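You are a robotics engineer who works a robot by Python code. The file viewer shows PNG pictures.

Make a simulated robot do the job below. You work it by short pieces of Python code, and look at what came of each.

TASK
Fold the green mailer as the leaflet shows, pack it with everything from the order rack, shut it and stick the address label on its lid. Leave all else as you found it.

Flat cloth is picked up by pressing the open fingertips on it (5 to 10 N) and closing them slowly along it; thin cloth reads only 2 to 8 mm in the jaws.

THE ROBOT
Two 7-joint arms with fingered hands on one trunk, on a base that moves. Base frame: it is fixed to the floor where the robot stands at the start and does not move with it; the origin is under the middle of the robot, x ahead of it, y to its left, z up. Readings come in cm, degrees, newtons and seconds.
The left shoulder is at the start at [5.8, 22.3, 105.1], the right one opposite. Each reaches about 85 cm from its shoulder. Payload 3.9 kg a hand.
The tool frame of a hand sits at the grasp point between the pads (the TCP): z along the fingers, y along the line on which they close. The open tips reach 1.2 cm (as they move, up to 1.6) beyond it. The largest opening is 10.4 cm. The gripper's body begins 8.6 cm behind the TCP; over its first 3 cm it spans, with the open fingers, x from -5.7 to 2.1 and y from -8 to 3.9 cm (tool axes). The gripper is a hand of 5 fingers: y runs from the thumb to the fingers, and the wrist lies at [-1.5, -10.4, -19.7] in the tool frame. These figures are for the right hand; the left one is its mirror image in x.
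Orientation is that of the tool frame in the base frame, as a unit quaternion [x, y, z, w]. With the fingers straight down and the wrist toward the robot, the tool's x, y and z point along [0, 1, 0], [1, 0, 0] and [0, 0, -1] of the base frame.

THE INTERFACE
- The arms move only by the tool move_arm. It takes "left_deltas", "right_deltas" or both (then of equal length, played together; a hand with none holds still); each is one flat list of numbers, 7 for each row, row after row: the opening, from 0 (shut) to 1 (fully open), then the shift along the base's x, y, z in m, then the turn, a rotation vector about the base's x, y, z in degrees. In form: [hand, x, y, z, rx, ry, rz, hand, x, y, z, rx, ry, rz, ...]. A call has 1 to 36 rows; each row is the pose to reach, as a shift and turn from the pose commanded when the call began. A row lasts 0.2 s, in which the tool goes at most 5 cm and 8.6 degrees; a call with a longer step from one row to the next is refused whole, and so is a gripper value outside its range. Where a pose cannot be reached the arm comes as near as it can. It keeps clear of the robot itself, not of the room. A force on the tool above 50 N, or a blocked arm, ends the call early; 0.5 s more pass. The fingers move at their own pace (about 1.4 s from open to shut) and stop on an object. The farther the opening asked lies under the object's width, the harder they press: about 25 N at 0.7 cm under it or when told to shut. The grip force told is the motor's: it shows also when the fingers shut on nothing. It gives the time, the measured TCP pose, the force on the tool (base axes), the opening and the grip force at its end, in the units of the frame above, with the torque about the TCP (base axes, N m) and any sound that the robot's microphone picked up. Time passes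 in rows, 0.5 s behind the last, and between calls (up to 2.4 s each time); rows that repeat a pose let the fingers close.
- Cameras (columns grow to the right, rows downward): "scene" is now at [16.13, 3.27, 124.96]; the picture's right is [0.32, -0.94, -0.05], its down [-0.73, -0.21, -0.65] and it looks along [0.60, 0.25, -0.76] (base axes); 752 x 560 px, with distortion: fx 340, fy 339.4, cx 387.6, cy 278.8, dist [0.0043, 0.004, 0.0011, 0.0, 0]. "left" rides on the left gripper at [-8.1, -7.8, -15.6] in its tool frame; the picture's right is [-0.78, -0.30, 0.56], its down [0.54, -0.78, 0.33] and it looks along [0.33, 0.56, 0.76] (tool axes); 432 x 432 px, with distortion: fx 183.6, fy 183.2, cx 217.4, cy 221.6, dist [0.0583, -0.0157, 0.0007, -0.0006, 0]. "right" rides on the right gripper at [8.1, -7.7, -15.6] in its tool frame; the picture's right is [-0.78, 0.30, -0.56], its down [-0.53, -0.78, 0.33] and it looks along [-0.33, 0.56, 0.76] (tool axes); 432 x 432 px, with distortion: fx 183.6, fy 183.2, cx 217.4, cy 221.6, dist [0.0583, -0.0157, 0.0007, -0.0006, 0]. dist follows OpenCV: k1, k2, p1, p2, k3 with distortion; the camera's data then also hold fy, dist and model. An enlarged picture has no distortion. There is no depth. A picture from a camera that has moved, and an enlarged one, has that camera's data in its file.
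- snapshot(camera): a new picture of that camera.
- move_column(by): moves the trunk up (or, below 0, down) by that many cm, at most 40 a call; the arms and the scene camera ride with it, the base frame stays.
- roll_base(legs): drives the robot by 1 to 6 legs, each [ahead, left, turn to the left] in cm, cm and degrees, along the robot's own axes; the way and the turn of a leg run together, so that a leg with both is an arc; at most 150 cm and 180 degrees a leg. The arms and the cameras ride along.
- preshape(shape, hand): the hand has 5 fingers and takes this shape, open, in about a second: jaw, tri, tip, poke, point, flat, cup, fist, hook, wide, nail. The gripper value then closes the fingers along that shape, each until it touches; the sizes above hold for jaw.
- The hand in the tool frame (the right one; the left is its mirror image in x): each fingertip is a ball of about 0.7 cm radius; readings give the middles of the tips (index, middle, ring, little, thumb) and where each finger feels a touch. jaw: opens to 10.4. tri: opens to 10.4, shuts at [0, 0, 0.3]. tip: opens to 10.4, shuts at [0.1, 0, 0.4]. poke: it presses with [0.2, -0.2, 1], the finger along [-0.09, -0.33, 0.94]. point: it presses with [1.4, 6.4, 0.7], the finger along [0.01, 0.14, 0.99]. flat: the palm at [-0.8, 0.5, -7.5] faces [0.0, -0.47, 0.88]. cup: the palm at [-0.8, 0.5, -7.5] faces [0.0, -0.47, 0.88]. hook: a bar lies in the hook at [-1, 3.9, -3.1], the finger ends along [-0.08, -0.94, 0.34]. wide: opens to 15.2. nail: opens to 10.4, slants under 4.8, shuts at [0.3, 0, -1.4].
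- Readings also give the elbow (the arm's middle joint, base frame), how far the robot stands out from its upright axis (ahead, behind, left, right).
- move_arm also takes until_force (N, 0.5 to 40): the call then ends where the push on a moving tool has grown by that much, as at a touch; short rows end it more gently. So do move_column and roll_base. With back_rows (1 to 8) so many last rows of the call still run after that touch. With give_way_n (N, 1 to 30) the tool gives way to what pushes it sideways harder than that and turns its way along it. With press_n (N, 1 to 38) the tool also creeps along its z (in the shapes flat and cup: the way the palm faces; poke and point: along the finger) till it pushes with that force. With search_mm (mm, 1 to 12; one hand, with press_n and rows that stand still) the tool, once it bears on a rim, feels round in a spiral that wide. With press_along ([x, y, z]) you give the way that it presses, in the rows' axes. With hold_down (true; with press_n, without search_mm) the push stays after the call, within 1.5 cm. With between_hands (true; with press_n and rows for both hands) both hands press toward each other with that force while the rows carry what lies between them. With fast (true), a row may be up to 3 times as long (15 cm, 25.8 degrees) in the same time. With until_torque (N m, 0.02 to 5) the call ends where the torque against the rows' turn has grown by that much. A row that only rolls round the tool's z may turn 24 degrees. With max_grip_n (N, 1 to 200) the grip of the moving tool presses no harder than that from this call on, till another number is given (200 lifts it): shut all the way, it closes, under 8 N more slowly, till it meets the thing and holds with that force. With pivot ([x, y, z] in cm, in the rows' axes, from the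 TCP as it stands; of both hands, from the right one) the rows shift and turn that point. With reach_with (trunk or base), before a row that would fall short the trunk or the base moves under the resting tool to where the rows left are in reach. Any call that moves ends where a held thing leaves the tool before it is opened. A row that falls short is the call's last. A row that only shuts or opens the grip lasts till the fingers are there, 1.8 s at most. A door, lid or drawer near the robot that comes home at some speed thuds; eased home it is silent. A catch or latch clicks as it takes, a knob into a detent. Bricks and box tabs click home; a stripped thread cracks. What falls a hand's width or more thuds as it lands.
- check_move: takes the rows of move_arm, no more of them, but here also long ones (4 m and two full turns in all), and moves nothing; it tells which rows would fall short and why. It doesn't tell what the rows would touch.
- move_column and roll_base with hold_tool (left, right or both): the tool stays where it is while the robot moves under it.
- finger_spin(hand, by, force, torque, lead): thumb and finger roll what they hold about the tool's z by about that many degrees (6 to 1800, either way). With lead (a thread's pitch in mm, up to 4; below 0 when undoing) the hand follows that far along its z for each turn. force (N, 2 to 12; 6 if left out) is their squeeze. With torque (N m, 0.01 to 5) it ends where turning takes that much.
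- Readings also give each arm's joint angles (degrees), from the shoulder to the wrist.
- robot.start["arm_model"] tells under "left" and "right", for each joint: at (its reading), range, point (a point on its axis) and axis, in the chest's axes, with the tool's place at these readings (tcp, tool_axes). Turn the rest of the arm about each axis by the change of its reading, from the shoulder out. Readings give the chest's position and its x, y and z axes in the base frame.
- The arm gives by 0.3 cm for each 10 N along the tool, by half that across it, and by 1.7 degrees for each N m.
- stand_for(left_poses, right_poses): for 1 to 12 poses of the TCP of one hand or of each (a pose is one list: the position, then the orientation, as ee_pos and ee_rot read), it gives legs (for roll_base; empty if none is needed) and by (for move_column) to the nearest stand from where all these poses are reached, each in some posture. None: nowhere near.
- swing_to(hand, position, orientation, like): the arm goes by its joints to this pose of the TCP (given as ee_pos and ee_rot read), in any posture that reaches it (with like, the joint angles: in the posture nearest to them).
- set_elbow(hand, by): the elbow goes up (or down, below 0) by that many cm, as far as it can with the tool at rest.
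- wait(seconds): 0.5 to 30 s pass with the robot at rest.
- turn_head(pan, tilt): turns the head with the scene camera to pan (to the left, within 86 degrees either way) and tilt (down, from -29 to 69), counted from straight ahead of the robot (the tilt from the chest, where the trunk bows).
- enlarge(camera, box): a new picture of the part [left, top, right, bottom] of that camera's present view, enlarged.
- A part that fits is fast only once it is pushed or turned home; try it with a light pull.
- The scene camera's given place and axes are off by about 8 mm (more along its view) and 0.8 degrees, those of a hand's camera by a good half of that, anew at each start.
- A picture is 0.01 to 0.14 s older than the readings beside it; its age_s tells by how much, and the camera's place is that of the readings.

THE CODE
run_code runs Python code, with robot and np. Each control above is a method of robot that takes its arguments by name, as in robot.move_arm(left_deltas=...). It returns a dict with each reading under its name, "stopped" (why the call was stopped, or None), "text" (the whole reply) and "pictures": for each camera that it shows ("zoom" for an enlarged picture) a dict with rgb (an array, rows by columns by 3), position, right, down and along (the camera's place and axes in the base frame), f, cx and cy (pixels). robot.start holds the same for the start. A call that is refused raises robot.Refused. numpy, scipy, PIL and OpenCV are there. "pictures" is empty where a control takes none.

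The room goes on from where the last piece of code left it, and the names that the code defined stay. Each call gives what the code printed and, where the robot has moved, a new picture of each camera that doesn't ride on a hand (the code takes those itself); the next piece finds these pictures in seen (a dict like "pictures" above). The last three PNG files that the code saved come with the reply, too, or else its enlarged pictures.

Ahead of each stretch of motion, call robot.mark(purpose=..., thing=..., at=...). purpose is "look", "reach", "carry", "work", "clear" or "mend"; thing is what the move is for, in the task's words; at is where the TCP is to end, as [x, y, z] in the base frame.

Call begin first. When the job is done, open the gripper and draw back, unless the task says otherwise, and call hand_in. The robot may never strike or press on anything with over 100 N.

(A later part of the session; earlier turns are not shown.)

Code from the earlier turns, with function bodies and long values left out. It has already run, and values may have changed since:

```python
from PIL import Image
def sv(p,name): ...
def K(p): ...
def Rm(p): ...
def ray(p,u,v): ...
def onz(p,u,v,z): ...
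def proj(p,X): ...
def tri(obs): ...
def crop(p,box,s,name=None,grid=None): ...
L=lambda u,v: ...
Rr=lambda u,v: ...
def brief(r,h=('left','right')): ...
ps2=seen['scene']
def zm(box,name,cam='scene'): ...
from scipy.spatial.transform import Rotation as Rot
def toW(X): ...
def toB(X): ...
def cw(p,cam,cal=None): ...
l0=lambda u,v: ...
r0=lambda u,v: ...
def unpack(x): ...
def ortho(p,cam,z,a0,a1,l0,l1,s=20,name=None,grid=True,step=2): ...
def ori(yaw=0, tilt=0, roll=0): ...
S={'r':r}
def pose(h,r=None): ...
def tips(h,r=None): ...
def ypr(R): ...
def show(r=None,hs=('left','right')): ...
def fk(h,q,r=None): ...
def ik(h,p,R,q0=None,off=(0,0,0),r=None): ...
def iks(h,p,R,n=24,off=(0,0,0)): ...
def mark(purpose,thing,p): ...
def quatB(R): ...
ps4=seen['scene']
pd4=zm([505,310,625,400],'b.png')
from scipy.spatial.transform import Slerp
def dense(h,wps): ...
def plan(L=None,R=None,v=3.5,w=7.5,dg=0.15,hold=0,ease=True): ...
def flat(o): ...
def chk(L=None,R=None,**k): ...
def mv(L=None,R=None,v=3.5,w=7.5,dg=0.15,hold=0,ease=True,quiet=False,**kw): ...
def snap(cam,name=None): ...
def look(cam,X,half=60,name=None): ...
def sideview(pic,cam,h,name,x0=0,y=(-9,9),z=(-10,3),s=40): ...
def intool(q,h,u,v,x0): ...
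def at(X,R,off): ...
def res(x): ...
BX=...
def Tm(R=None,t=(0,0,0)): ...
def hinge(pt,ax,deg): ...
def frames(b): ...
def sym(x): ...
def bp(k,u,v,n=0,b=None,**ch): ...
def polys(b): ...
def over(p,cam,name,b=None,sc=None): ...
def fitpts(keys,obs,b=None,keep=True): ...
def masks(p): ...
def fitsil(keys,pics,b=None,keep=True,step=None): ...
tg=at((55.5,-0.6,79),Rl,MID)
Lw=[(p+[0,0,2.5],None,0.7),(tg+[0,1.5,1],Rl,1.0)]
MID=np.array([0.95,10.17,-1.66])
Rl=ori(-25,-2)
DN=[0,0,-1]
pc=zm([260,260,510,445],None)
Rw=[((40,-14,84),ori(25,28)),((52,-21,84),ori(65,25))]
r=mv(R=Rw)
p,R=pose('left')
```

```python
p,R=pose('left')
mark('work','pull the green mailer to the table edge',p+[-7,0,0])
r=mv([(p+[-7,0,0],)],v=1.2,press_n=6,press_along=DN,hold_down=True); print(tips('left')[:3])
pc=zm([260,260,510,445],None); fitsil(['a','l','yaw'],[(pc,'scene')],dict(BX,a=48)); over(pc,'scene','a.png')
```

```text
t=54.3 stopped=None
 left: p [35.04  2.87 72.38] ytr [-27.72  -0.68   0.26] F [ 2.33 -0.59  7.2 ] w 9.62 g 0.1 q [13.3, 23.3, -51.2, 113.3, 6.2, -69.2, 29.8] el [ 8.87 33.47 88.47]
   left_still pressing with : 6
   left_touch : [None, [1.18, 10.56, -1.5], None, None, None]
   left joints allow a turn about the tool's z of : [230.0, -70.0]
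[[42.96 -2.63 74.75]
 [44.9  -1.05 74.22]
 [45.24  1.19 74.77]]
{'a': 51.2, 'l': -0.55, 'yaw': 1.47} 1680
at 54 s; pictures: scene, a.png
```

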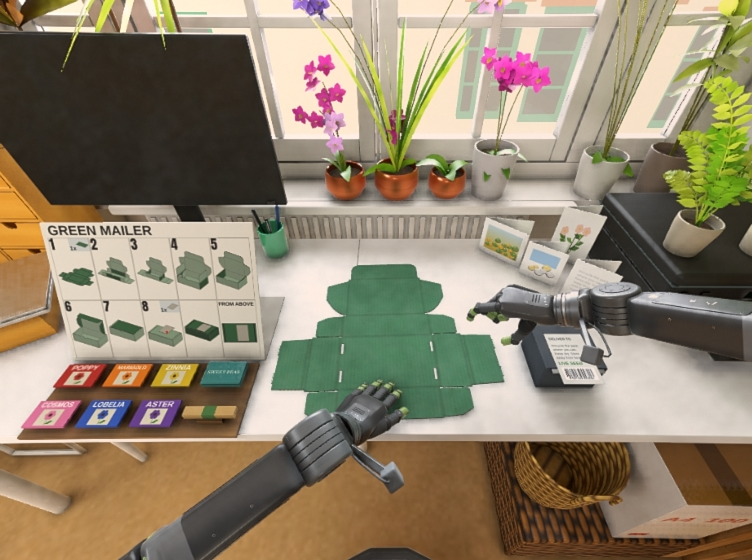

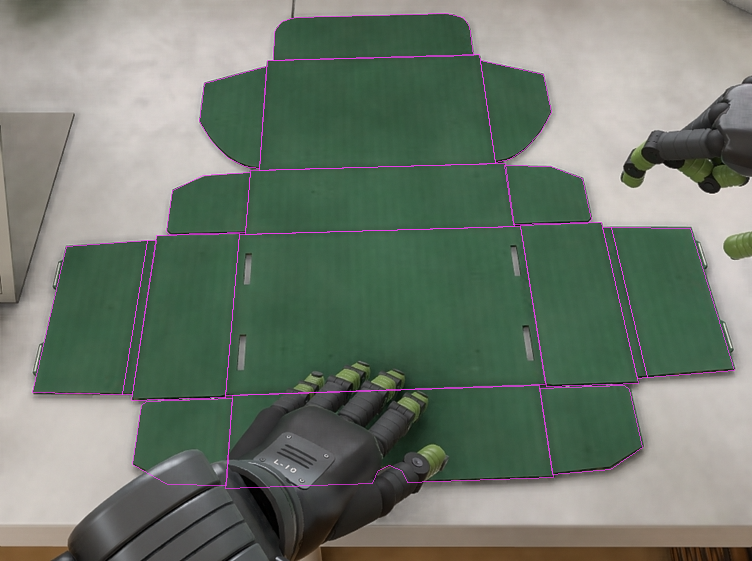

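```python
look('left',tips('left')[1],35,'a.png'); look('right',tips('left')[1],35,'b.png'); look('scene',tips('left')[1],35,'c.png'); print(S['r']['left_fingertips'])
```

```text
[[-1.17, 9.54, -2.49], [1.13, 10.53, -1.96], [3.27, 9.78, -2.49], [5.39, 7.34, -3.32], [-4.03, 5.64, -4.68]]
at 54 s; pictures: a.png, b.png, c.png
```

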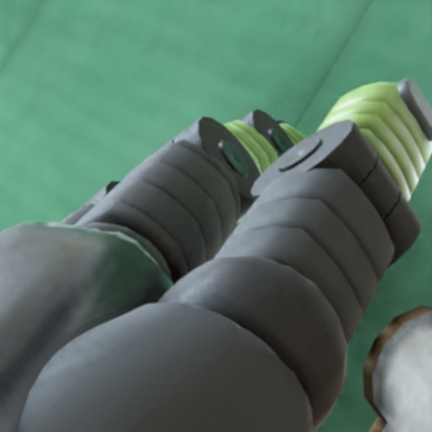

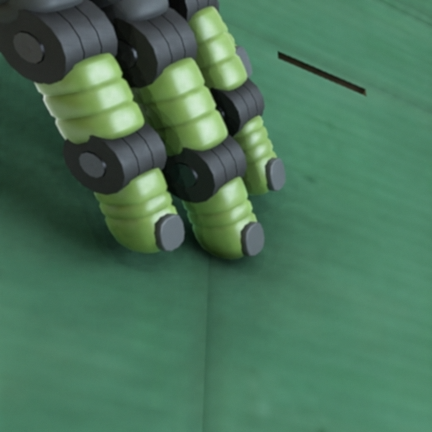

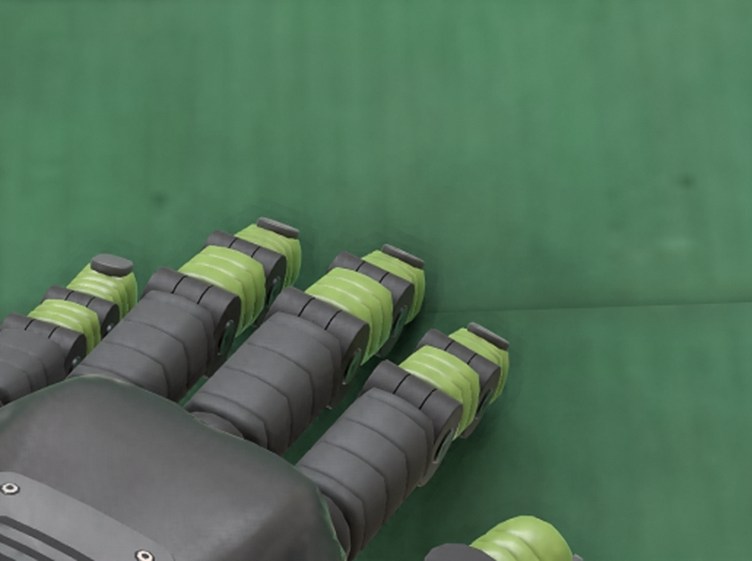

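```python
MID=np.array([1.0,10.5,-1.9]); IX=np.array([0,4.11,0.06])
Rl=ori(-15,-3); Rr=ori(5,-8)
pl=pose('left')[0]
Lw=[(pl+[1,1,3],),(at((57,17,78),Rl,MID),Rl),(at((58.5,19.4,74.5),Rl,MID),Rl)]
Rw=[((52.5,-21,83),ori(52,18)),(at((59.5,-21,78),Rr,IX),ori(15,-3)),(at((59.5,-21,74.8),Rr,IX),Rr)]
chk(Lw,Rw)
mark('reach','far edges of the side wings',Lw[-1][0])
r=mv(Lw,Rw,v=[3,3.5,1.8]); print(tips('left'),tips('right')[[0,4]])
r=mv([(None,)],[(None,)],hold=3,press_n=2.5,press_along=DN); print(tips('left')[1],tips('right')[[0,4]])
pc=zm([240,260,520,445],None); over(pc,'scene','a.png')
```

```text
11 rows: every row is in reach
left fingertips at the last pose, as now bent (base frame): [[56.9, 67.2, 74.5], [57.8, 69.6, 73.9], [57.0, 71.8, 74.5], [54.5, 73.8, 75.5], [53.2, 64.4, 77.0]]
right fingertips at the last pose, as now bent (base frame): [[70.5, 30.8, 74.9], [67.4, 28.6, 80.3], [67.7, 27.0, 81.1], [68.1, 26.0, 81.8], [62.9, 27.8, 76.1]]
t=58.0 stopped=None
 left: p [47.86 21.37 72.7 ] ytr [-14.9   -4.22  -0.1 ] F [0.81 0.28 1.3 ] w 0.0 g 0.1 q [22.5, 35.8, -35.1, 96.3, 30.2, -61.8, 19.4] el [13.   40.4  93.16]
 right: p [ 55.55 -21.56  75.5 ] ytr [ 5.4  -7.89  0.21] F [-0.21  0.69 -0.5 ] w 6.72 g 0.1 q [95.0, 28.8, -139.1, 80.5, 61.5, -26.8, 74.6] el [ 31.18 -37.39 118.22]
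   left_touch : [[-1.17, 9.65, -1.84], [1.11, 10.7, -1.58], None, None, None]
   left joints allow a turn about the tool's z of : [140.0, -180.0]
   right joints allow a turn about the tool's z of : [110.0, -10.0]
[[57.11 17.68 74.41]
 [58.6  19.56 74.  ]
 [58.3  21.98 74.46]
 [56.56 24.64 75.46]
 [52.59 15.95 76.96]] [[ 59.59 -21.19  74.88]
 [ 51.45 -21.91  76.04]]
t=59.4 stopped=None
 left: p [47.8  21.43 72.86] ytr [-14.89  -3.65   0.14] F [-0.5  -0.27  3.5 ] w 0.0 g 0.0 q [22.3, 35.9, -35.0, 96.6, 29.9, -61.5, 19.6] el [12.98 39.77 93.05]
 right: p [ 55.35 -21.53  74.96] ytr [ 5.4  -7.89  0.21] F [ 0.3 -0.4 -0.6] w 6.72 g 0.0 q [94.4, 28.6, -139.0, 79.7, 61.5, -26.4, 74.4] el [ 31.38 -37.4  117.73]
   left_mean force : [0.34, -0.03, 3.15]
   left_touch : [None, [1.03, 10.61, -1.23], None, None, None]
   right_mean force : [0.08, -0.13, 0.11]
   left joints allow a turn about the tool's z of : [140.0, -180.0]
   right joints allow a turn about the tool's z of : [100.0, -10.0]
[58.5  19.69 74.02] [[ 59.39 -21.17  74.34]
 [ 51.25 -21.89  75.5 ]]
at 59 s; pictures: scene, a.png
```

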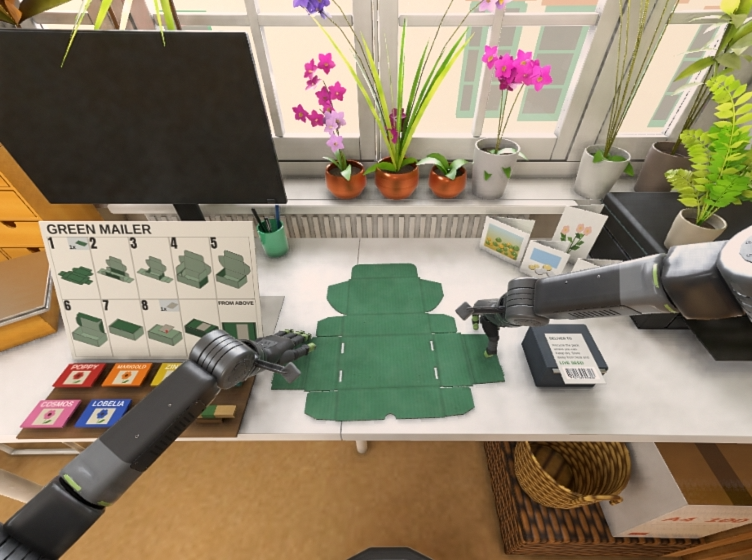

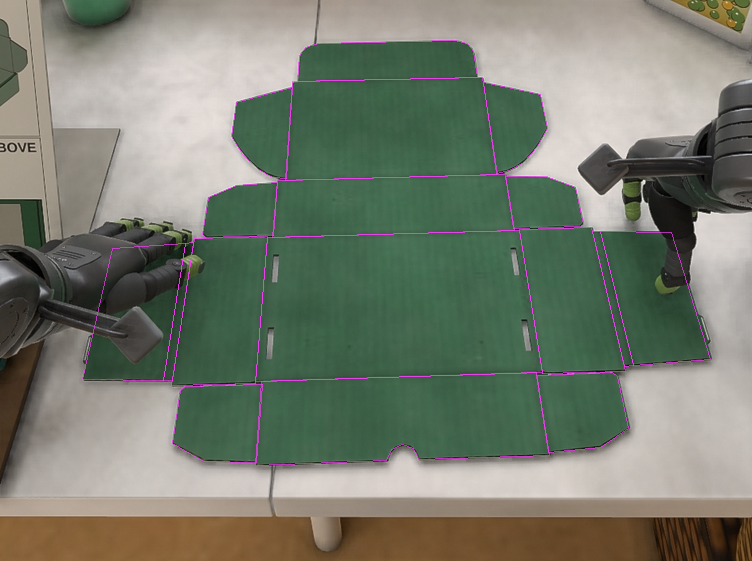

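```python
pl=pose('left')[0]; pr=pose('right')[0]
Lw=[(pl+[-0.6,0,0],),(pl+[-12.9,0,0],)]; Rw=[(pr+[-1.2,0,-0.1],),(pr+[-14.5,0,-0.1],)]
chk(Lw,Rw)
mark('work','pull the green mailer to the table edge',Lw[-1][0])
r=mv(Lw,Rw,v=[0.5,1.1],press_n=2.5,press_along=DN); print(tips('left')[1],tips('right')[[0,4]])
pc=zm([230,285,530,510],None); fitsil(['a','l','yaw'],[(pc,'scene')],dict(BX,a=39,yaw=0)); over(pc,'scene','a.png')
```

```text
6 rows: every row is in reach
left fingertips at the last pose, as now bent (base frame): [[44.6, 63.7, 74.4], [45.4, 66.0, 73.6], [44.6, 68.2, 74.4], [42.1, 70.2, 75.3], [40.8, 60.8, 76.9]]
right fingertips at the last pose, as now bent (base frame): [[56.6, 26.6, 74.3], [53.5, 24.4, 79.7], [53.8, 22.8, 80.5], [54.2, 21.8, 81.2], [48.9, 23.6, 75.6]]
t=63.1 stopped=None
 left: p [34.76 21.35 72.81] ytr [-14.98  -3.89   0.06] F [ 0.48 -0.14  2.9 ] w 0.0 g 0.1 q [1.0, 45.8, -31.2, 120.1, 20.6, -62.0, 31.5] el [ 3.16 44.49 94.61]
 right: p [ 40.81 -21.46  75.01] ytr [ 5.55 -7.57  0.16] F [-0.11  0.34  3.7 ] w 6.84 g 0.1 q [89.1, 46.8, -131.7, 112.4, 28.8, -46.7, 95.0] el [ 25.34 -45.43 115.71]
   left_touch : [None, [1.06, 10.62, -1.41], None, None, None]
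   right_touch : [[0.26, 4.24, 0.82], None, None, None, None]
   left joints allow a turn about the tool's z of : [220.0, -100.0]
   right joints allow a turn about the tool's z of : [120.0, -30.0]
[45.42 19.61 74.  ] [[ 44.86 -21.09  74.41]
 [ 36.71 -21.83  75.53]]
{'a': 38.54, 'l': -0.31, 'yaw': -0.16} 4715
at 63 s; pictures: scene, a.png
```

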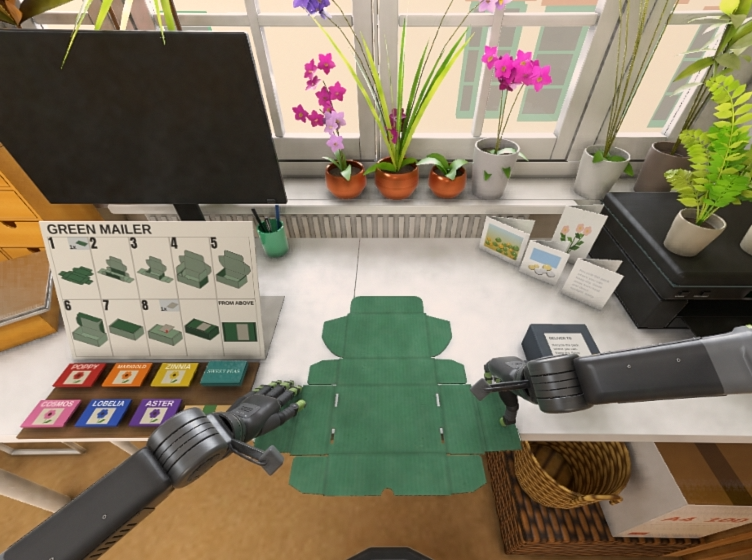

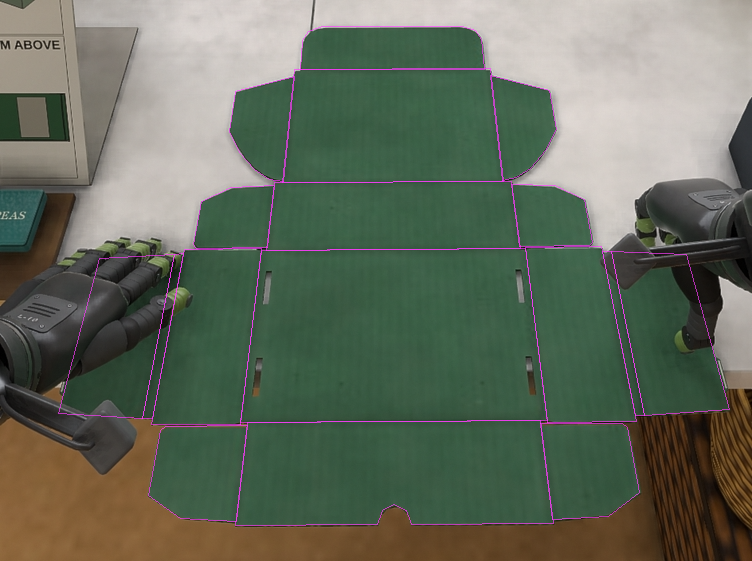

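```python
TH=np.array([0,-4.15,-0.06])
Rl=ori(-55,-3); Rr=ori(65,32)
pl=pose('left')[0]; pr=pose('right')[0]
Lw=[(pl+[0.3,0,2.5],),(at((33,3,77.5),ori(-48,-3),MID),ori(-48,-3)),(at((30.6,0,74.9),Rl,MID),Rl)]
Rw=[(pr+[0.5,0,3],),(at((52,-19.5,78),ori(52,25),TH),ori(52,25)),(at((55,-18.3,75.2),Rr,TH),Rr)]
chk(Lw,Rw)
mark('reach','back wall and lid of the green mailer',Rw[-1][0])
r=mv(Lw,Rw,v=[2.5,3.5,2]); print(tips('left'),tips('right')[[0,4]])
```

```text
12 rows: every row is in reach
left fingertips at the last pose, as now bent (base frame): [[34.9, 41.7, 75.3], [37.0, 43.0, 74.7], [37.7, 45.2, 75.3], [37.4, 48.3, 76.4], [30.1, 41.9, 77.8]]
right fingertips at the last pose, as now bent (base frame): [[66.6, 39.2, 79.2], [66.5, 32.9, 81.0], [68.0, 31.9, 81.5], [69.0, 31.3, 82.0], [65.5, 32.2, 74.9]]
t=66.6 stopped=None
 left: p [23.75  8.21 73.38] ytr [-55.01  -3.53  -0.2 ] F [0.65 0.43 0.8 ] w 0.0 g 0.1 q [4.5, 42.2, -51.3, 129.6, 23.4, -61.8, 7.2] el [ 4.07 42.73 92.86]
 right: p [ 56.57 -15.09  77.32] ytr [64.52 31.29  0.22] F [ 0.04 -0.22  0.4 ] w 6.83 g 0.0 q [64.6, 38.0, -98.8, 58.0, 0.5, 38.0, 64.0] el [ 25.66 -41.17 105.48]
   left joints allow a turn about the tool's z of : [260.0, -60.0]
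   right joints allow a turn about the tool's z of : [230.0, -50.0]
[[28.44 -0.58 75.28]
 [30.72  0.04 74.7 ]
 [32.13  1.96 75.25]
 [32.63  5.13 76.37]
 [23.86  1.06 77.72]] [[ 58.11 -11.9   79.4 ]
 [ 55.02 -18.26  75.14]]
at 67 s; pictures: scene
```

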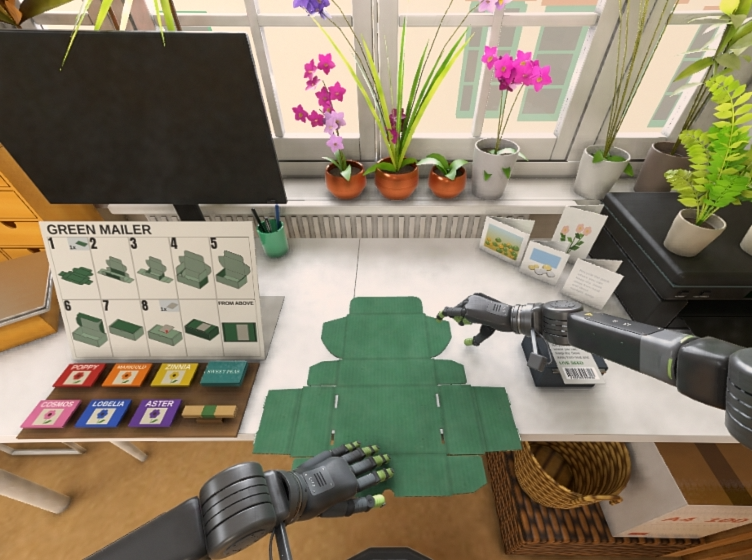

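```python
pl=pose('left')[0]
mark('work','tip the green mailer up at the table edge',pl+[0,0,-1.15])
r=mv([(pl+[0,0,-1.15],)],v=0.3,ease=False); print(tips('left')[:3])
pc=zm([230,255,530,480],None); pb=snap('right'); pb=look('right',(52,-10,76),110)
fitsil(['a','l','yaw','pitch','z','B'],[(pc,'scene'),(pb,'right')],dict(BX,pitch=5,z=74)); over(pc,'scene','a.png'); over(pb,'right','b.png')
```

```text
t=68.1 stopped=None
 left: p [23.8   8.13 72.33] ytr [-54.91  -3.28  -0.19] F [-0.26  0.18  1.3 ] w 0.0 g 0.0 q [4.0, 42.0, -51.6, 127.6, 23.0, -59.6, 6.5] el [ 4.16 42.46 92.68]
   left_touch : [None, [1.11, 10.71, -1.36], None, None, None]
   left joints allow a turn about the tool's z of : [260.0, -60.0]
[[28.5  -0.64 74.27]
 [30.89 -0.02 73.59]
 [32.18  1.91 74.25]]
{'a': 38.46, 'l': -0.42, 'yaw': 0.4, 'pitch': 6.95, 'z': 74.13, 'B': 1.97} 10807
at 68 s; pictures: scene, a.png, b.png
```

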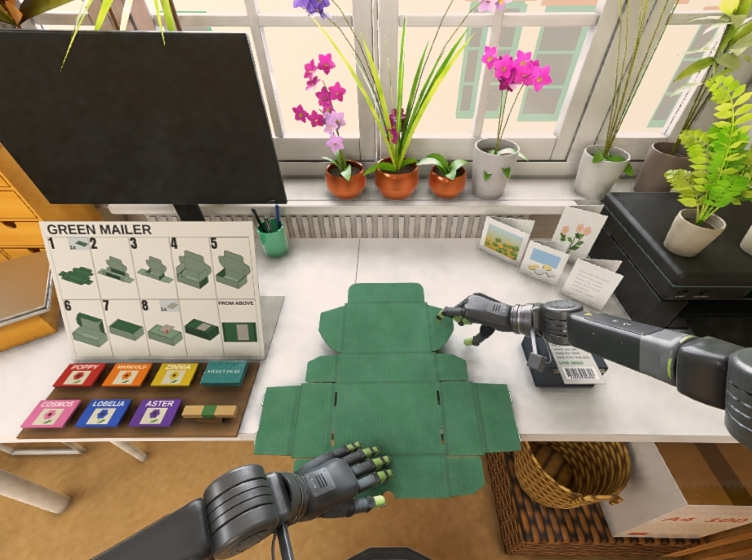

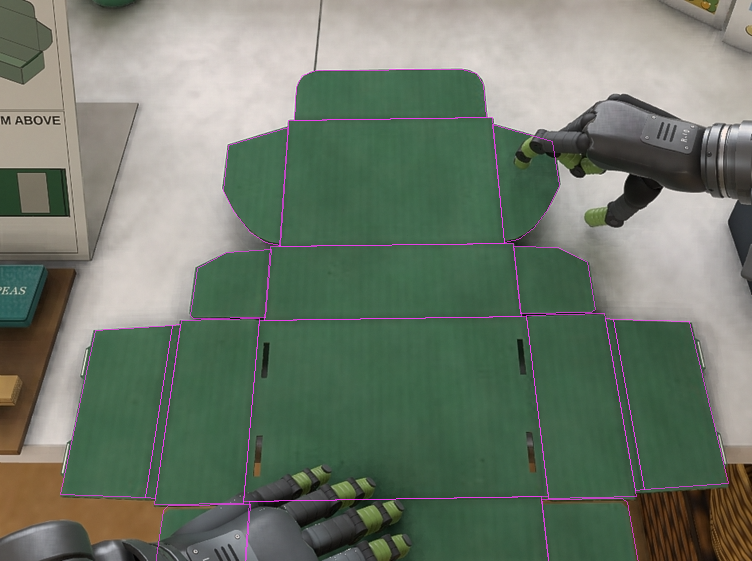

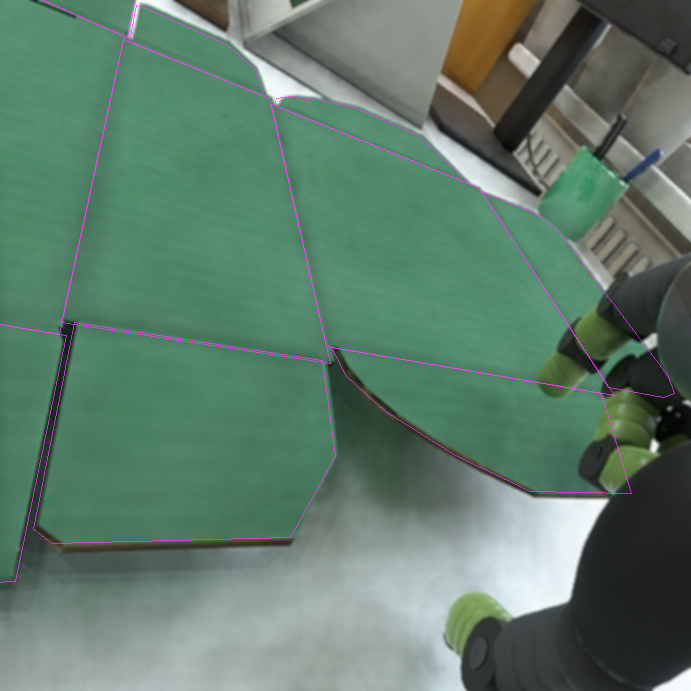

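```python
Rw=[(at((55.7,-13.3,74.85),ori(66,35),TH),ori(66,35)),(at((55.9,-12.4,76.0),ori(70,45),TH),ori(70,45))]
chk(R=Rw)
mark('reach','back wall and lid of the green mailer',Rw[-1][0])
r=mv(R=Rw,v=[1.5,0.8],w=4); print(tips('right')[[0,4]])
pc=zm([230,255,530,480],None); pb=look('right',(52,-10,76),110)
over(pc,'scene','a.png'); over(pb,'right','b.png')
```

```text
3 rows: every row is in reach
right fingertips at the last pose, as now bent (base frame): [[65.0, 44.0, 81.5], [65.5, 37.5, 81.8], [67.0, 36.5, 82.1], [68.1, 35.9, 82.5], [64.6, 38.1, 75.7]]
t=70.1 stopped=None
 right: p [57.09 -9.74 78.72] ytr [69.88 45.28  0.1 ] F [-0.14  0.56  0.4 ] w 6.83 g 0.0 q [58.1, 29.0, -89.5, 45.5, 4.8, 52.7, 55.5] el [ 26.43 -36.89 101.61]
   left_touch : [None, [1.22, 10.71, -1.3], None, None, None]
   right joints allow a turn about the tool's z of : [240.0, -30.0]
[[ 58.11  -7.    81.6 ]
 [ 56.06 -12.46  75.75]]
at 70 s; pictures: scene, a.png, b.png
```

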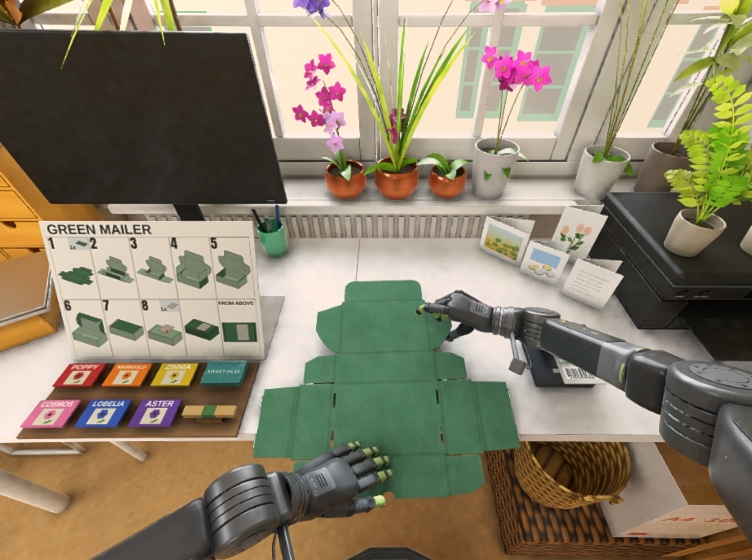

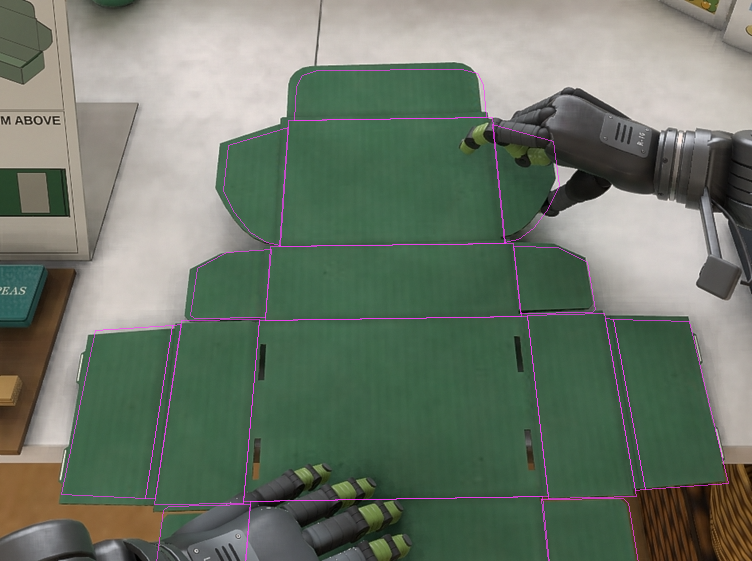

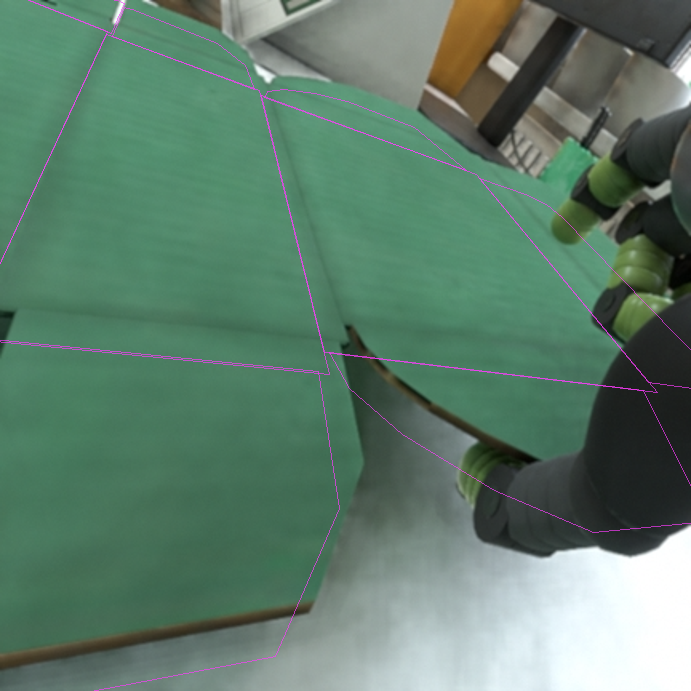

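```python
pl=pose('left')[0]; Rl=ori(-50,-3)
Lw=[(pl+[0,0,2.0],),(at((39.6,0,76.6),Rl,MID),Rl),(at((40.3,0,74.2),Rl,MID),Rl)]
mark('work','hold the base panel down',Lw[-1][0])
r=mv(Lw,v=[1.2,3,0.9],quiet=True)
r=mv([(None,)],hold=3,press_n=8,press_along=DN,hold_down=True); print(tips('left')[:3])
pc=zm([230,255,530,500],None); pb=look('right',(52,-10,76),110)
fitsil(['a','l','yaw','B','lid','WR'],[(pc,'scene')],dict(BX,pitch=0,z=73.7,B=15,WR=10)); BX.update(pitch=0,z=73.7); over(pc,'scene','a.png'); over(pb,'right','b.png')
```

```text
t=73.7 stopped=None
 left: p [33.01  7.52 72.89] ytr [-50.24  -1.95   0.  ] F [-0.19  0.06  6.2 ] w 0.0 g 0.1 q [14.3, 35.8, -48.4, 116.7, 30.3, -60.6, 4.4] el [ 9.08 40.13 91.45]
   left_mean force : [-0.2, 0.35, 5.19]
   left_still pressing with : 8
   left_touch : [None, [1.09, 10.78, -1.57], None, None, None]
   right_mean force : [-0.19, -0.03, -1.76]
   right_touch : [None, None, None, None, [-0.13, -3.67, -1.44]]
   left joints allow a turn about the tool's z of : [210.0, -90.0]
[[38.37 -0.81 75.06]
 [40.73 -0.06 74.56]
 [41.83  2.03 75.05]]
{'a': 38.47, 'l': -0.05, 'yaw': 2.35, 'B': 14.78, 'lid': -2.37, 'WR': 11.62} 11291
at 74 s; pictures: scene, a.png, b.png
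```

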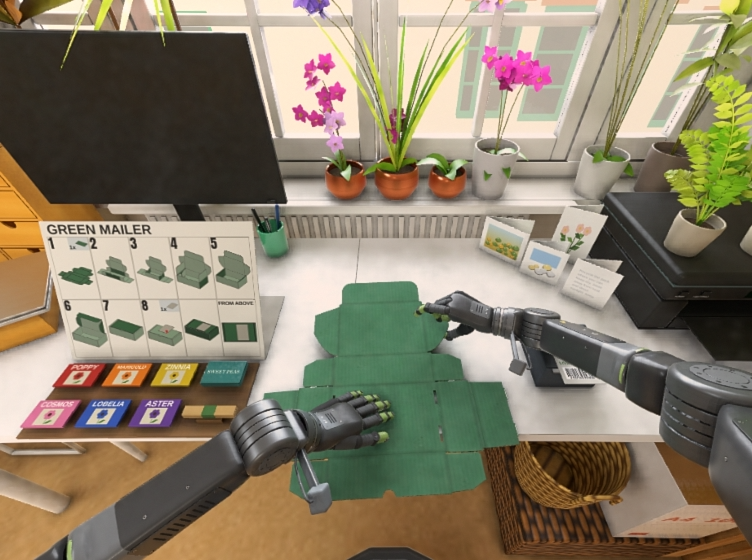

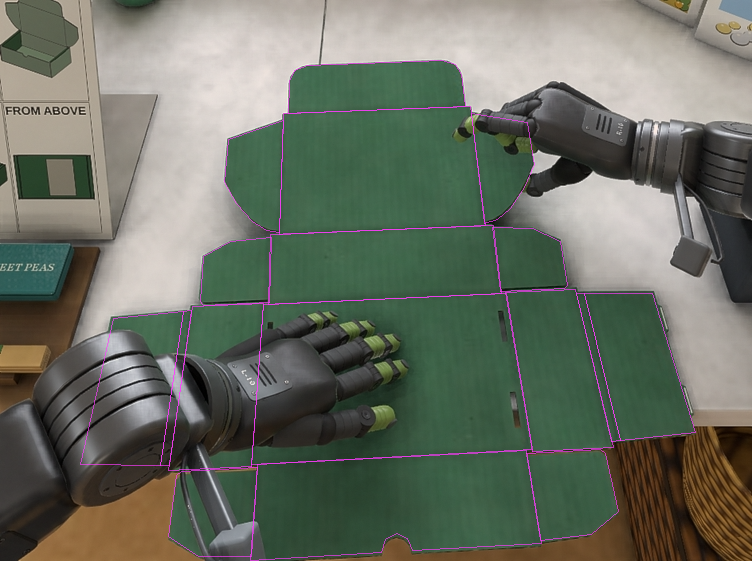

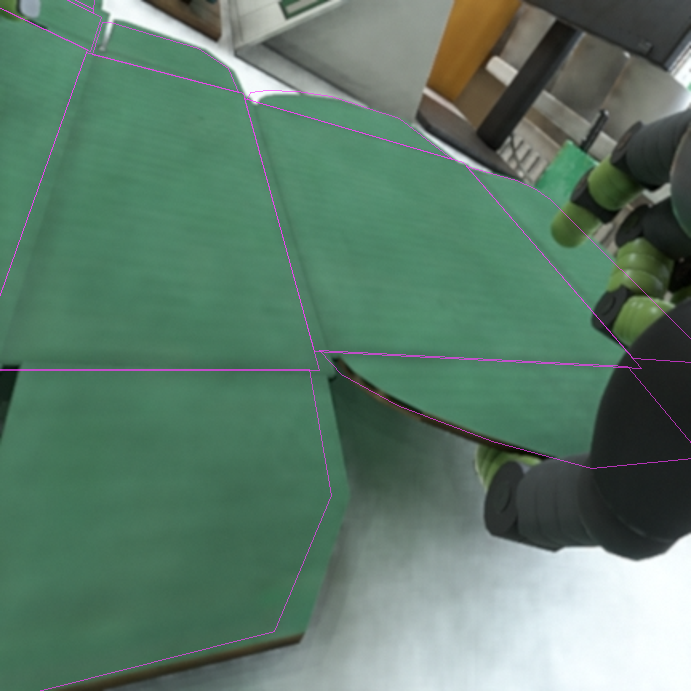

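```python
def rl(rho): return Rot.from_rotvec([0,-rho,0],degrees=True)
def backwp(th,yaw,T,rho,v=-10.8,u=17.3):
    R=rl(rho)*ori(yaw,T); return (at(bp('lid',u,v,-1.0,B=th,lid=0),R,TH),R)
Rw=[backwp(22,72,52,3,-11.6,17.6),backwp(32,76,55,9,-10.8),backwp(43,80,55,15),backwp(54,83,53,21),backwp(65,85,52,27)]
for w_ in Rw: print(w_[0],ik('right',*w_)[0].round(),ik('right',*w_)[2][5])
chk(R=Rw)
r=mv([(None,)],hold=2,press_n=14,press_along=DN,hold_down=True,quiet=True)
mark('work','fold the back wall up',Rw[-1][0])
r=mv(R=Rw,v=1.3,w=4,hold=2); print(tips('right')[[0,4]],tips('left')[:3])
pc=zm([230,235,530,500],None); pb=look('right',(46,-8,80),130)
fitsil(['a','l','yaw','B','lid','WR'],[(pc,'scene')],dict(BX,B=60,lid=5,WR=20)); over(pc,'scene','a.png'); over(pb,'right','b.png')
```

```text
[56.75 -8.46 80.12] [ 56.  26. -86.  40.   7.  61.  50.] [ 51.17 -29.82  83.74]
[55.18 -7.82 81.87] [ 55.  27. -84.  43.   6.  66.  44.] [ 50.88 -29.67  83.98]
[53.58 -7.83 83.54] [ 56.  30. -84.  49.   4.  66.  40.] [ 50.56 -29.9   85.59]
[51.76 -7.75 84.84] [ 57.  35. -84.  59.   1.  62.  36.] [ 49.37 -29.81  87.7 ]
[49.73 -7.75 85.85] [ 56.  39. -84.  68.  -2.  59.  32.] [ 47.57 -29.77  89.14]
6 rows: every row is in reach
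right fingertips at the last pose, as now bent (base frame): [[55.3, 43.1, 88.8], [57.7, 37.0, 88.5], [59.2, 36.4, 89.4], [60.1, 35.9, 90.1], [59.1, 39.0, 83.5]]
t=77.8 stopped=None
 right: p [49.79 -7.74 85.85] ytr [116.81  46.46 -41.49] F [ 1.68 -2.07 -3.8 ] w 6.7 g 0.1 q [55.9, 39.8, -83.1, 67.8, -1.7, 58.6, 31.7] el [ 23.35 -42.25 102.88]
   left_mean force : [-1.01, 3.28, 13.92]
   left_still pressing with : 14
   left_touch : [None, [1.1, 10.65, -1.54], None, None, None]
   right_mean force : [2.36, -2.15, -3.95]
   right_touch : [None, None, None, None, [0.15, -3.27, -0.2]]
   right joints allow a turn about the tool's z of : [150.0, -200.0]
   the right wrist leant on something, up to 41 N : 
   hardest press of base, trunk or arm so far : 41 N
[[ 48.56  -5.17  88.81]
 [ 51.24 -10.22  83.27]] [[38.51 -0.79 74.67]
 [40.84  0.04 74.02]
 [41.95  2.08 74.68]]
{'a': 38.65, 'l': 0.07, 'yaw': 4.54, 'B': 62.34, 'lid': 2.21, 'WR': 16.45} 13440
at 78 s; hardest press of base, trunk or arm so far: 41 N; pictures: scene, a.png, b.png
```

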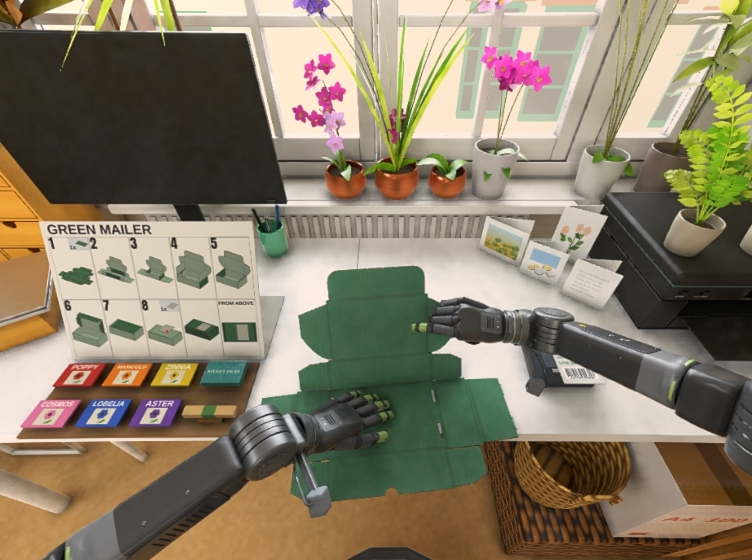

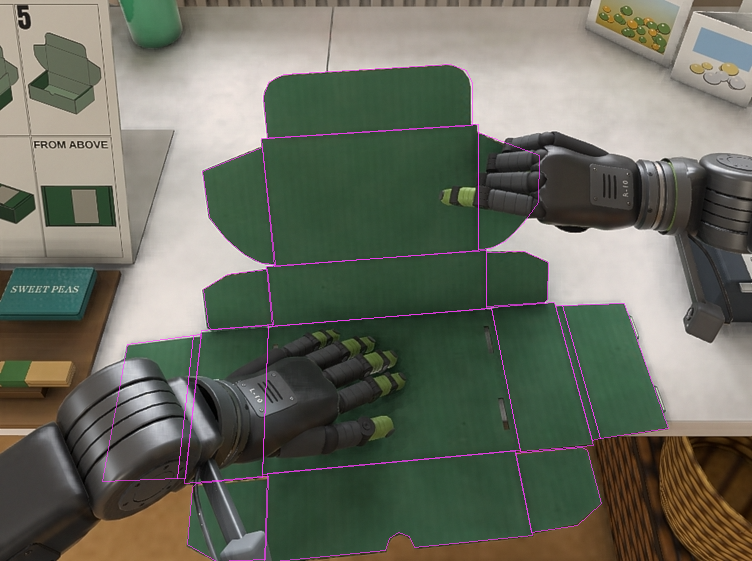

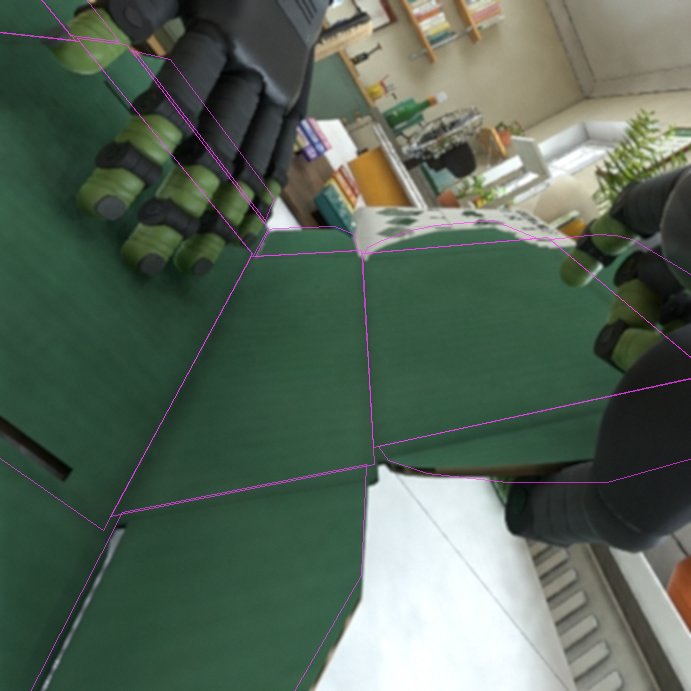

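```python
pd5=zm([505,310,625,400],'a.png'); print(pd5['position'],pd4['position'])
Image.blend(Image.fromarray(pd4['rgb']),Image.fromarray(pd5['rgb']),0.5).save('b.png')
snap('left','c.png')
print(S['r']['text'][-900:])
```

```text
[ 16.93  36.49 138.9 ] [ 16.96  36.83 138.78]
.463, 0.166]
right_wrist_force: [2.2, -1.5, -3.8]
right_mean force: [2.36, -2.15, -3.95]
right_ft_torque: [0.11, -0.04, 0.0]
right_width: 6.7
right_grasp_force: 0.1
right_shape: nail
right_fingertips: [[-0.02, 4.11, 0.06], [-0.89, -0.36, -4.73], [-2.56, -0.68, -5.48], [-3.56, -0.82, -6.15], [-0.33, -3.85, -0.11]]
right_touch: [-, -, -, -, [0.15, -3.27, -0.2]]
right_joint angles: [55.9, 39.8, -83.1, 67.8, -1.7, 58.6, 31.7]
right_elbow: [41.89, 0.27, 102.88]
right joints allow a turn about the tool's z of: [150.0, -200.0]
the right wrist leant on something, up to 41 N
trunk travel left (down, up): [-29.5, 9.6]
robot x, y, heading: [7.44, 34.09, 16.6]
stands out: [53.3, 37.0, 48.0, 48.6]
chest position: [5.54, 33.12, 118.2]
chest axes: [[0.9581, 0.2845, -0.0345], [-0.2846, 0.9586, 0.0003], [0.0332, 0.0095, 0.9994]]
head pan, tilt: [0.1, 41.9]
hardest press of base, trunk or arm so far: 41 N
at 78 s; hardest press of base, trunk or arm so far: 41 N; pictures: a.png, b.png, c.png
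```

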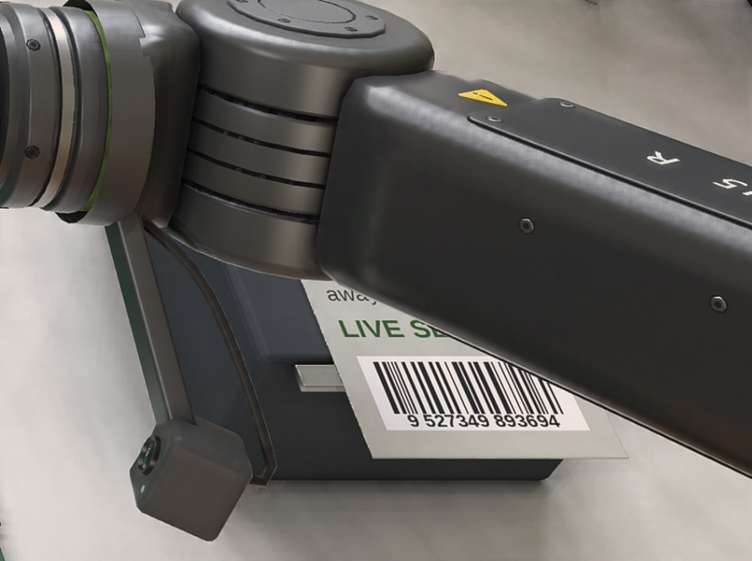

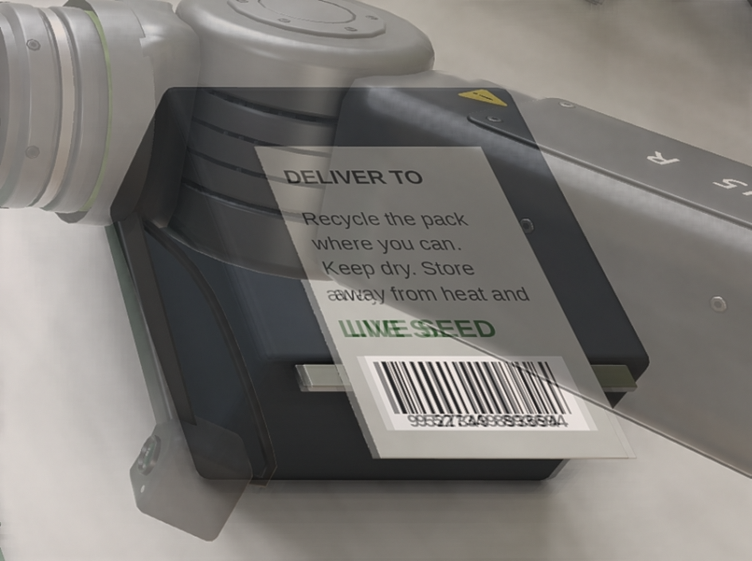

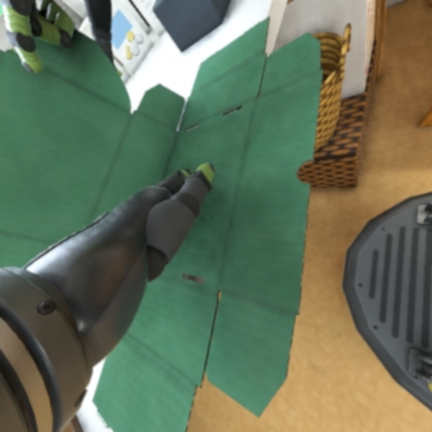

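```python
OBS={'table':((35.4,-150,71),(100,170,73.5)),'dispenser':((44.6,-43.2,73.5),(55.6,-31,80.5)),'label':((41.2,-41.3,80),(53,-33,81.2)),
     'rack':((35.4,26.5,73.5),(51,73,77.8)),'printer':((52,-110,73.5),(95,-58,90)),'cards':((67,-62,73.5),(92,-28,88))}
def dbox(p,lo,hi):
    d=np.maximum(np.maximum(np.array(lo)-p,p-np.array(hi)),0); return np.linalg.norm(d,axis=-1)
ql4=cw(ps4,'scene'); q2=cw(ps2,'scene')
LF=[tri([(ql4,258,222),(q2,604,213)])[0],tri([(ql4,41,220),(q2,418,168)])[0],onz(ql4,265,360,73.6)]; print('leaflet',LF)
print('monitor',tri([(ql4,287,204),(q2,656,213)]))
print('cards',[onz(ql4,*u,73.5) for u in((481,250),(519,263),(556,291),(562,297),(601,311),(622,320),(640,330))])
def dleaf(p):
    a0=np.array([LF[2][0],73.5]); a1=np.array([LF[0][0],LF[0][2]]); x=p[...,[0,2]]; t=np.clip((x-a0)@(a1-a0)/((a1-a0)**2).sum(),0,1)
    d=np.linalg.norm(x-(a0+t[...,None]*(a1-a0)),axis=-1); dl=np.maximum(np.maximum(26.2-p[...,1],p[...,1]-LF[1][1]),0); return np.hypot(d,dl)
def body(h,p,R,q=None):
    m=np.array([1 if h=='right' else -1,1,1]); out=[]
    def add(n,a,b,r_,k=4): 
        for t in np.linspace(0,1,k): out.append((n,p+R.apply((np.array(a)*(1-t)+np.array(b)*t)*m),r_))
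    add('wrist',(-1.5,-10.4,-19.7),(-1.5,-10.4,-19.7),5.5,1); add('cuff',(-1.5,-7.5,-15.8),(-1.5,-4.2,-11.5),3.4,3)
    add('cam',(8.6,-8.6,-16.8),(8.6,-8.6,-16.8),2.6,1); add('bracket',(1.5,-7.5,-15.8),(7.5,-8.5,-16.5),1.2)
    for x in(0.5,-1.6,-3.8): add('palm',(x,-2.5,-10.3),(x,2.3,-7.8),1.9,3)
    add('thenar',(0,-3,-9),(0,-4.3,-5.5),1.7,3)
    if q is not None:
        pts=fk(h,q)[2]
        for t in np.linspace(0,0.85,6): out.append(('forearm',pts[3]*(1-t)+pts[5]*t,5.5-1.8*t))
    return out
def clear(h,wps,verbose=True):
    q=np.array(S['r'][h+'_joint angles']); worst=[]; p0,R0_=pose(h); pts=dense(h,wps)
    for i in range(1,len(pts)):
        n=max(1,int(np.linalg.norm(pts[i][0]-pts[i-1][0])/4)); sl=Slerp([0,1],Rot.concatenate([pts[i-1][1],pts[i][1]])); best=(99,)
        for t in np.arange(1,n+1)/n:
            p=pts[i-1][0]*(1-t)+pts[i][0]*t; R=sl(t); q,e,_=ik(h,p,R,q)
            for nme,c,r_ in body(h,p,R,q):
                for o,(lo,hi) in OBS.items(): best=min(best,(round(float(dbox(c,lo,hi)-r_),1),nme,o))
                best=min(best,(round(float(dleaf(c)-r_),1),nme,'leaflet'))
        worst.append(best)
        if verbose: print('  ',h,pts[i][0].round(1),'q',q.round(),'e',round(e,1),best)
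    return min(worst)
def inpanel(k,X,b=None): return (np.linalg.inv(frames(b or BX)[k])@np.r_[X,1])[:3]
print(inpanel('lid',tips('right')[4]))
u_,v_,n_=inpanel('lid',tips('right')[4])
def backwp(th,yaw,T,rho,v=v_-0.2,u=u_-0.2):
    R=rl(rho)*ori(yaw,T); return (at(bp('lid',u,v,n_,B=th),R,TH),R)
Rw=[backwp(74,88,48,34),backwp(86,91,44,42),backwp(98,94,42,50),backwp(110,96,40,58)]
clear('right',Rw); chk(R=Rw)
```

```text
leaflet [array([ 65.83,  25.53, 100.42]), array([67.72, 68.79, 99.51]), array([51.46, 26.62, 73.6 ])]
monitor (array([78.81, 22.83, 96.28]), [array([-0.4, -0.2]), array([0.4, 0.4])])
cards [array([ 89.39, -28.87,  73.5 ]), array([ 83.39, -38.63,  73.5 ]), array([ 72.11, -45.22,  73.5 ]), array([ 69.94, -45.99,  73.5 ]), array([ 65.12, -53.92,  73.5 ]), array([ 62.22, -57.7 ,  73.5 ]), array([ 59.18, -60.42,  73.5 ])]
[ 17.52 -11.26  -0.17]
   right [47.6 -7.8 86.5] q [ 57.  45. -84.  79.  -6.  51.  28.] e 0.0 (5.3, 'wrist', 'label')
   right [45.1 -7.7 86.4] q [ 56.  50. -84.  89. -11.  43.  23.] e 0.0 (6.8, 'wrist', 'label')
   right [42.6 -7.8 85.8] q [ 53.  53. -84.  97. -15.  37.  16.] e 0.0 (7.4, 'wrist', 'label')
   right [40.3 -7.9 84.8] q [ 49.  56. -83. 103. -18.  31.   8.] e 0.0 (8.1, 'cam', 'table')
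6 rows: every row is in reach
right fingertips at the last pose, as now bent (base frame): [[45.0, 40.5, 85.8], [47.0, 34.4, 87.6], [47.7, 34.0, 89.3], [48.0, 33.7, 90.5], [51.3, 35.9, 84.0]]
at 78 s; hardest press of base, trunk or arm so far: 41 N; pictures: scene
```

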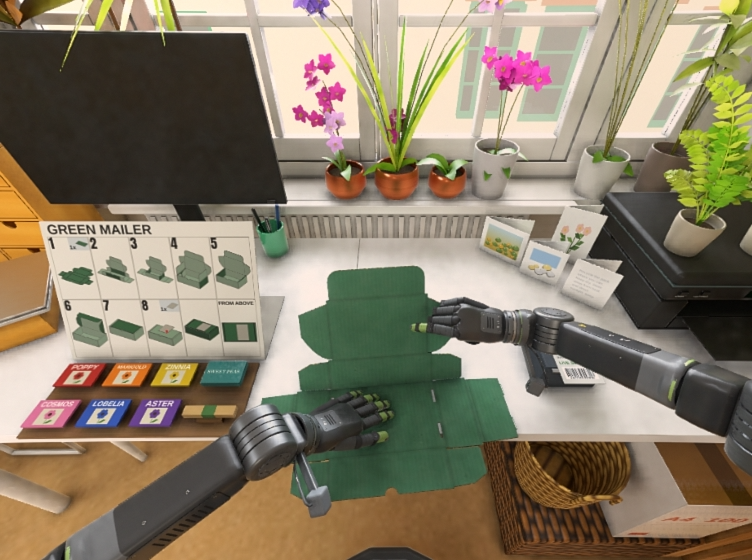

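```python
OBS['cards']=((68,-62,73.5),(95,-28,88)); OBS['monitor']=((75,22,95),(85,85,135))
mark('work','fold the back wall up',Rw[-1][0])
r=mv(R=Rw,v=1.3,w=4.5,hold=2); print(tips('right')[[0,4]],tips('left')[:3])
pc=zm([230,235,530,500],None); pb=snap('left')
fitsil(['a','l','yaw','B','lid','WR'],[(pc,'scene'),(pb,'left')],dict(BX,B=105,lid=5,WR=20)); over(pc,'scene','a.png'); over(pb,'left','b.png')
```

```text
t=80.1 stopped=None
 right: p [40.29 -8.08 84.93] ytr [127.63  15.55 -61.36] F [ 2.92 -5.25  0.7 ] w 6.74 g 0.1 q [49.9, 56.5, -83.7, 103.3, -16.2, 30.6, 6.8] el [ 16.86 -48.66 104.48]
   left_mean force : [-3.16, 3.3, 14.42]
   left_still pressing with : 14
   left_touch : [None, [1.04, 10.58, -1.43], None, None, None]
   right_mean force : [4.43, -3.66, 0.22]
   right_touch : [None, None, None, [-3.57, -1.09, -5.48], [-0.16, -3.36, -0.02]]
   right joints allow a turn about the tool's z of : [120.0, -160.0]
   hardest press of base, trunk or arm so far : 41 N
[[ 37.92  -4.9   86.02]
 [ 42.85 -11.09  84.32]] [[38.27 -0.82 74.78]
 [40.58 -0.06 74.23]
 [41.71  2.05 74.8 ]]
{'a': 38.25, 'l': 0.21, 'yaw': 3.43, 'B': 99.82, 'lid': 4.17, 'WR': 36.49} 20949
at 80 s; hardest press of base, trunk or arm so far: 41 N; pictures: scene, a.png, b.png
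```

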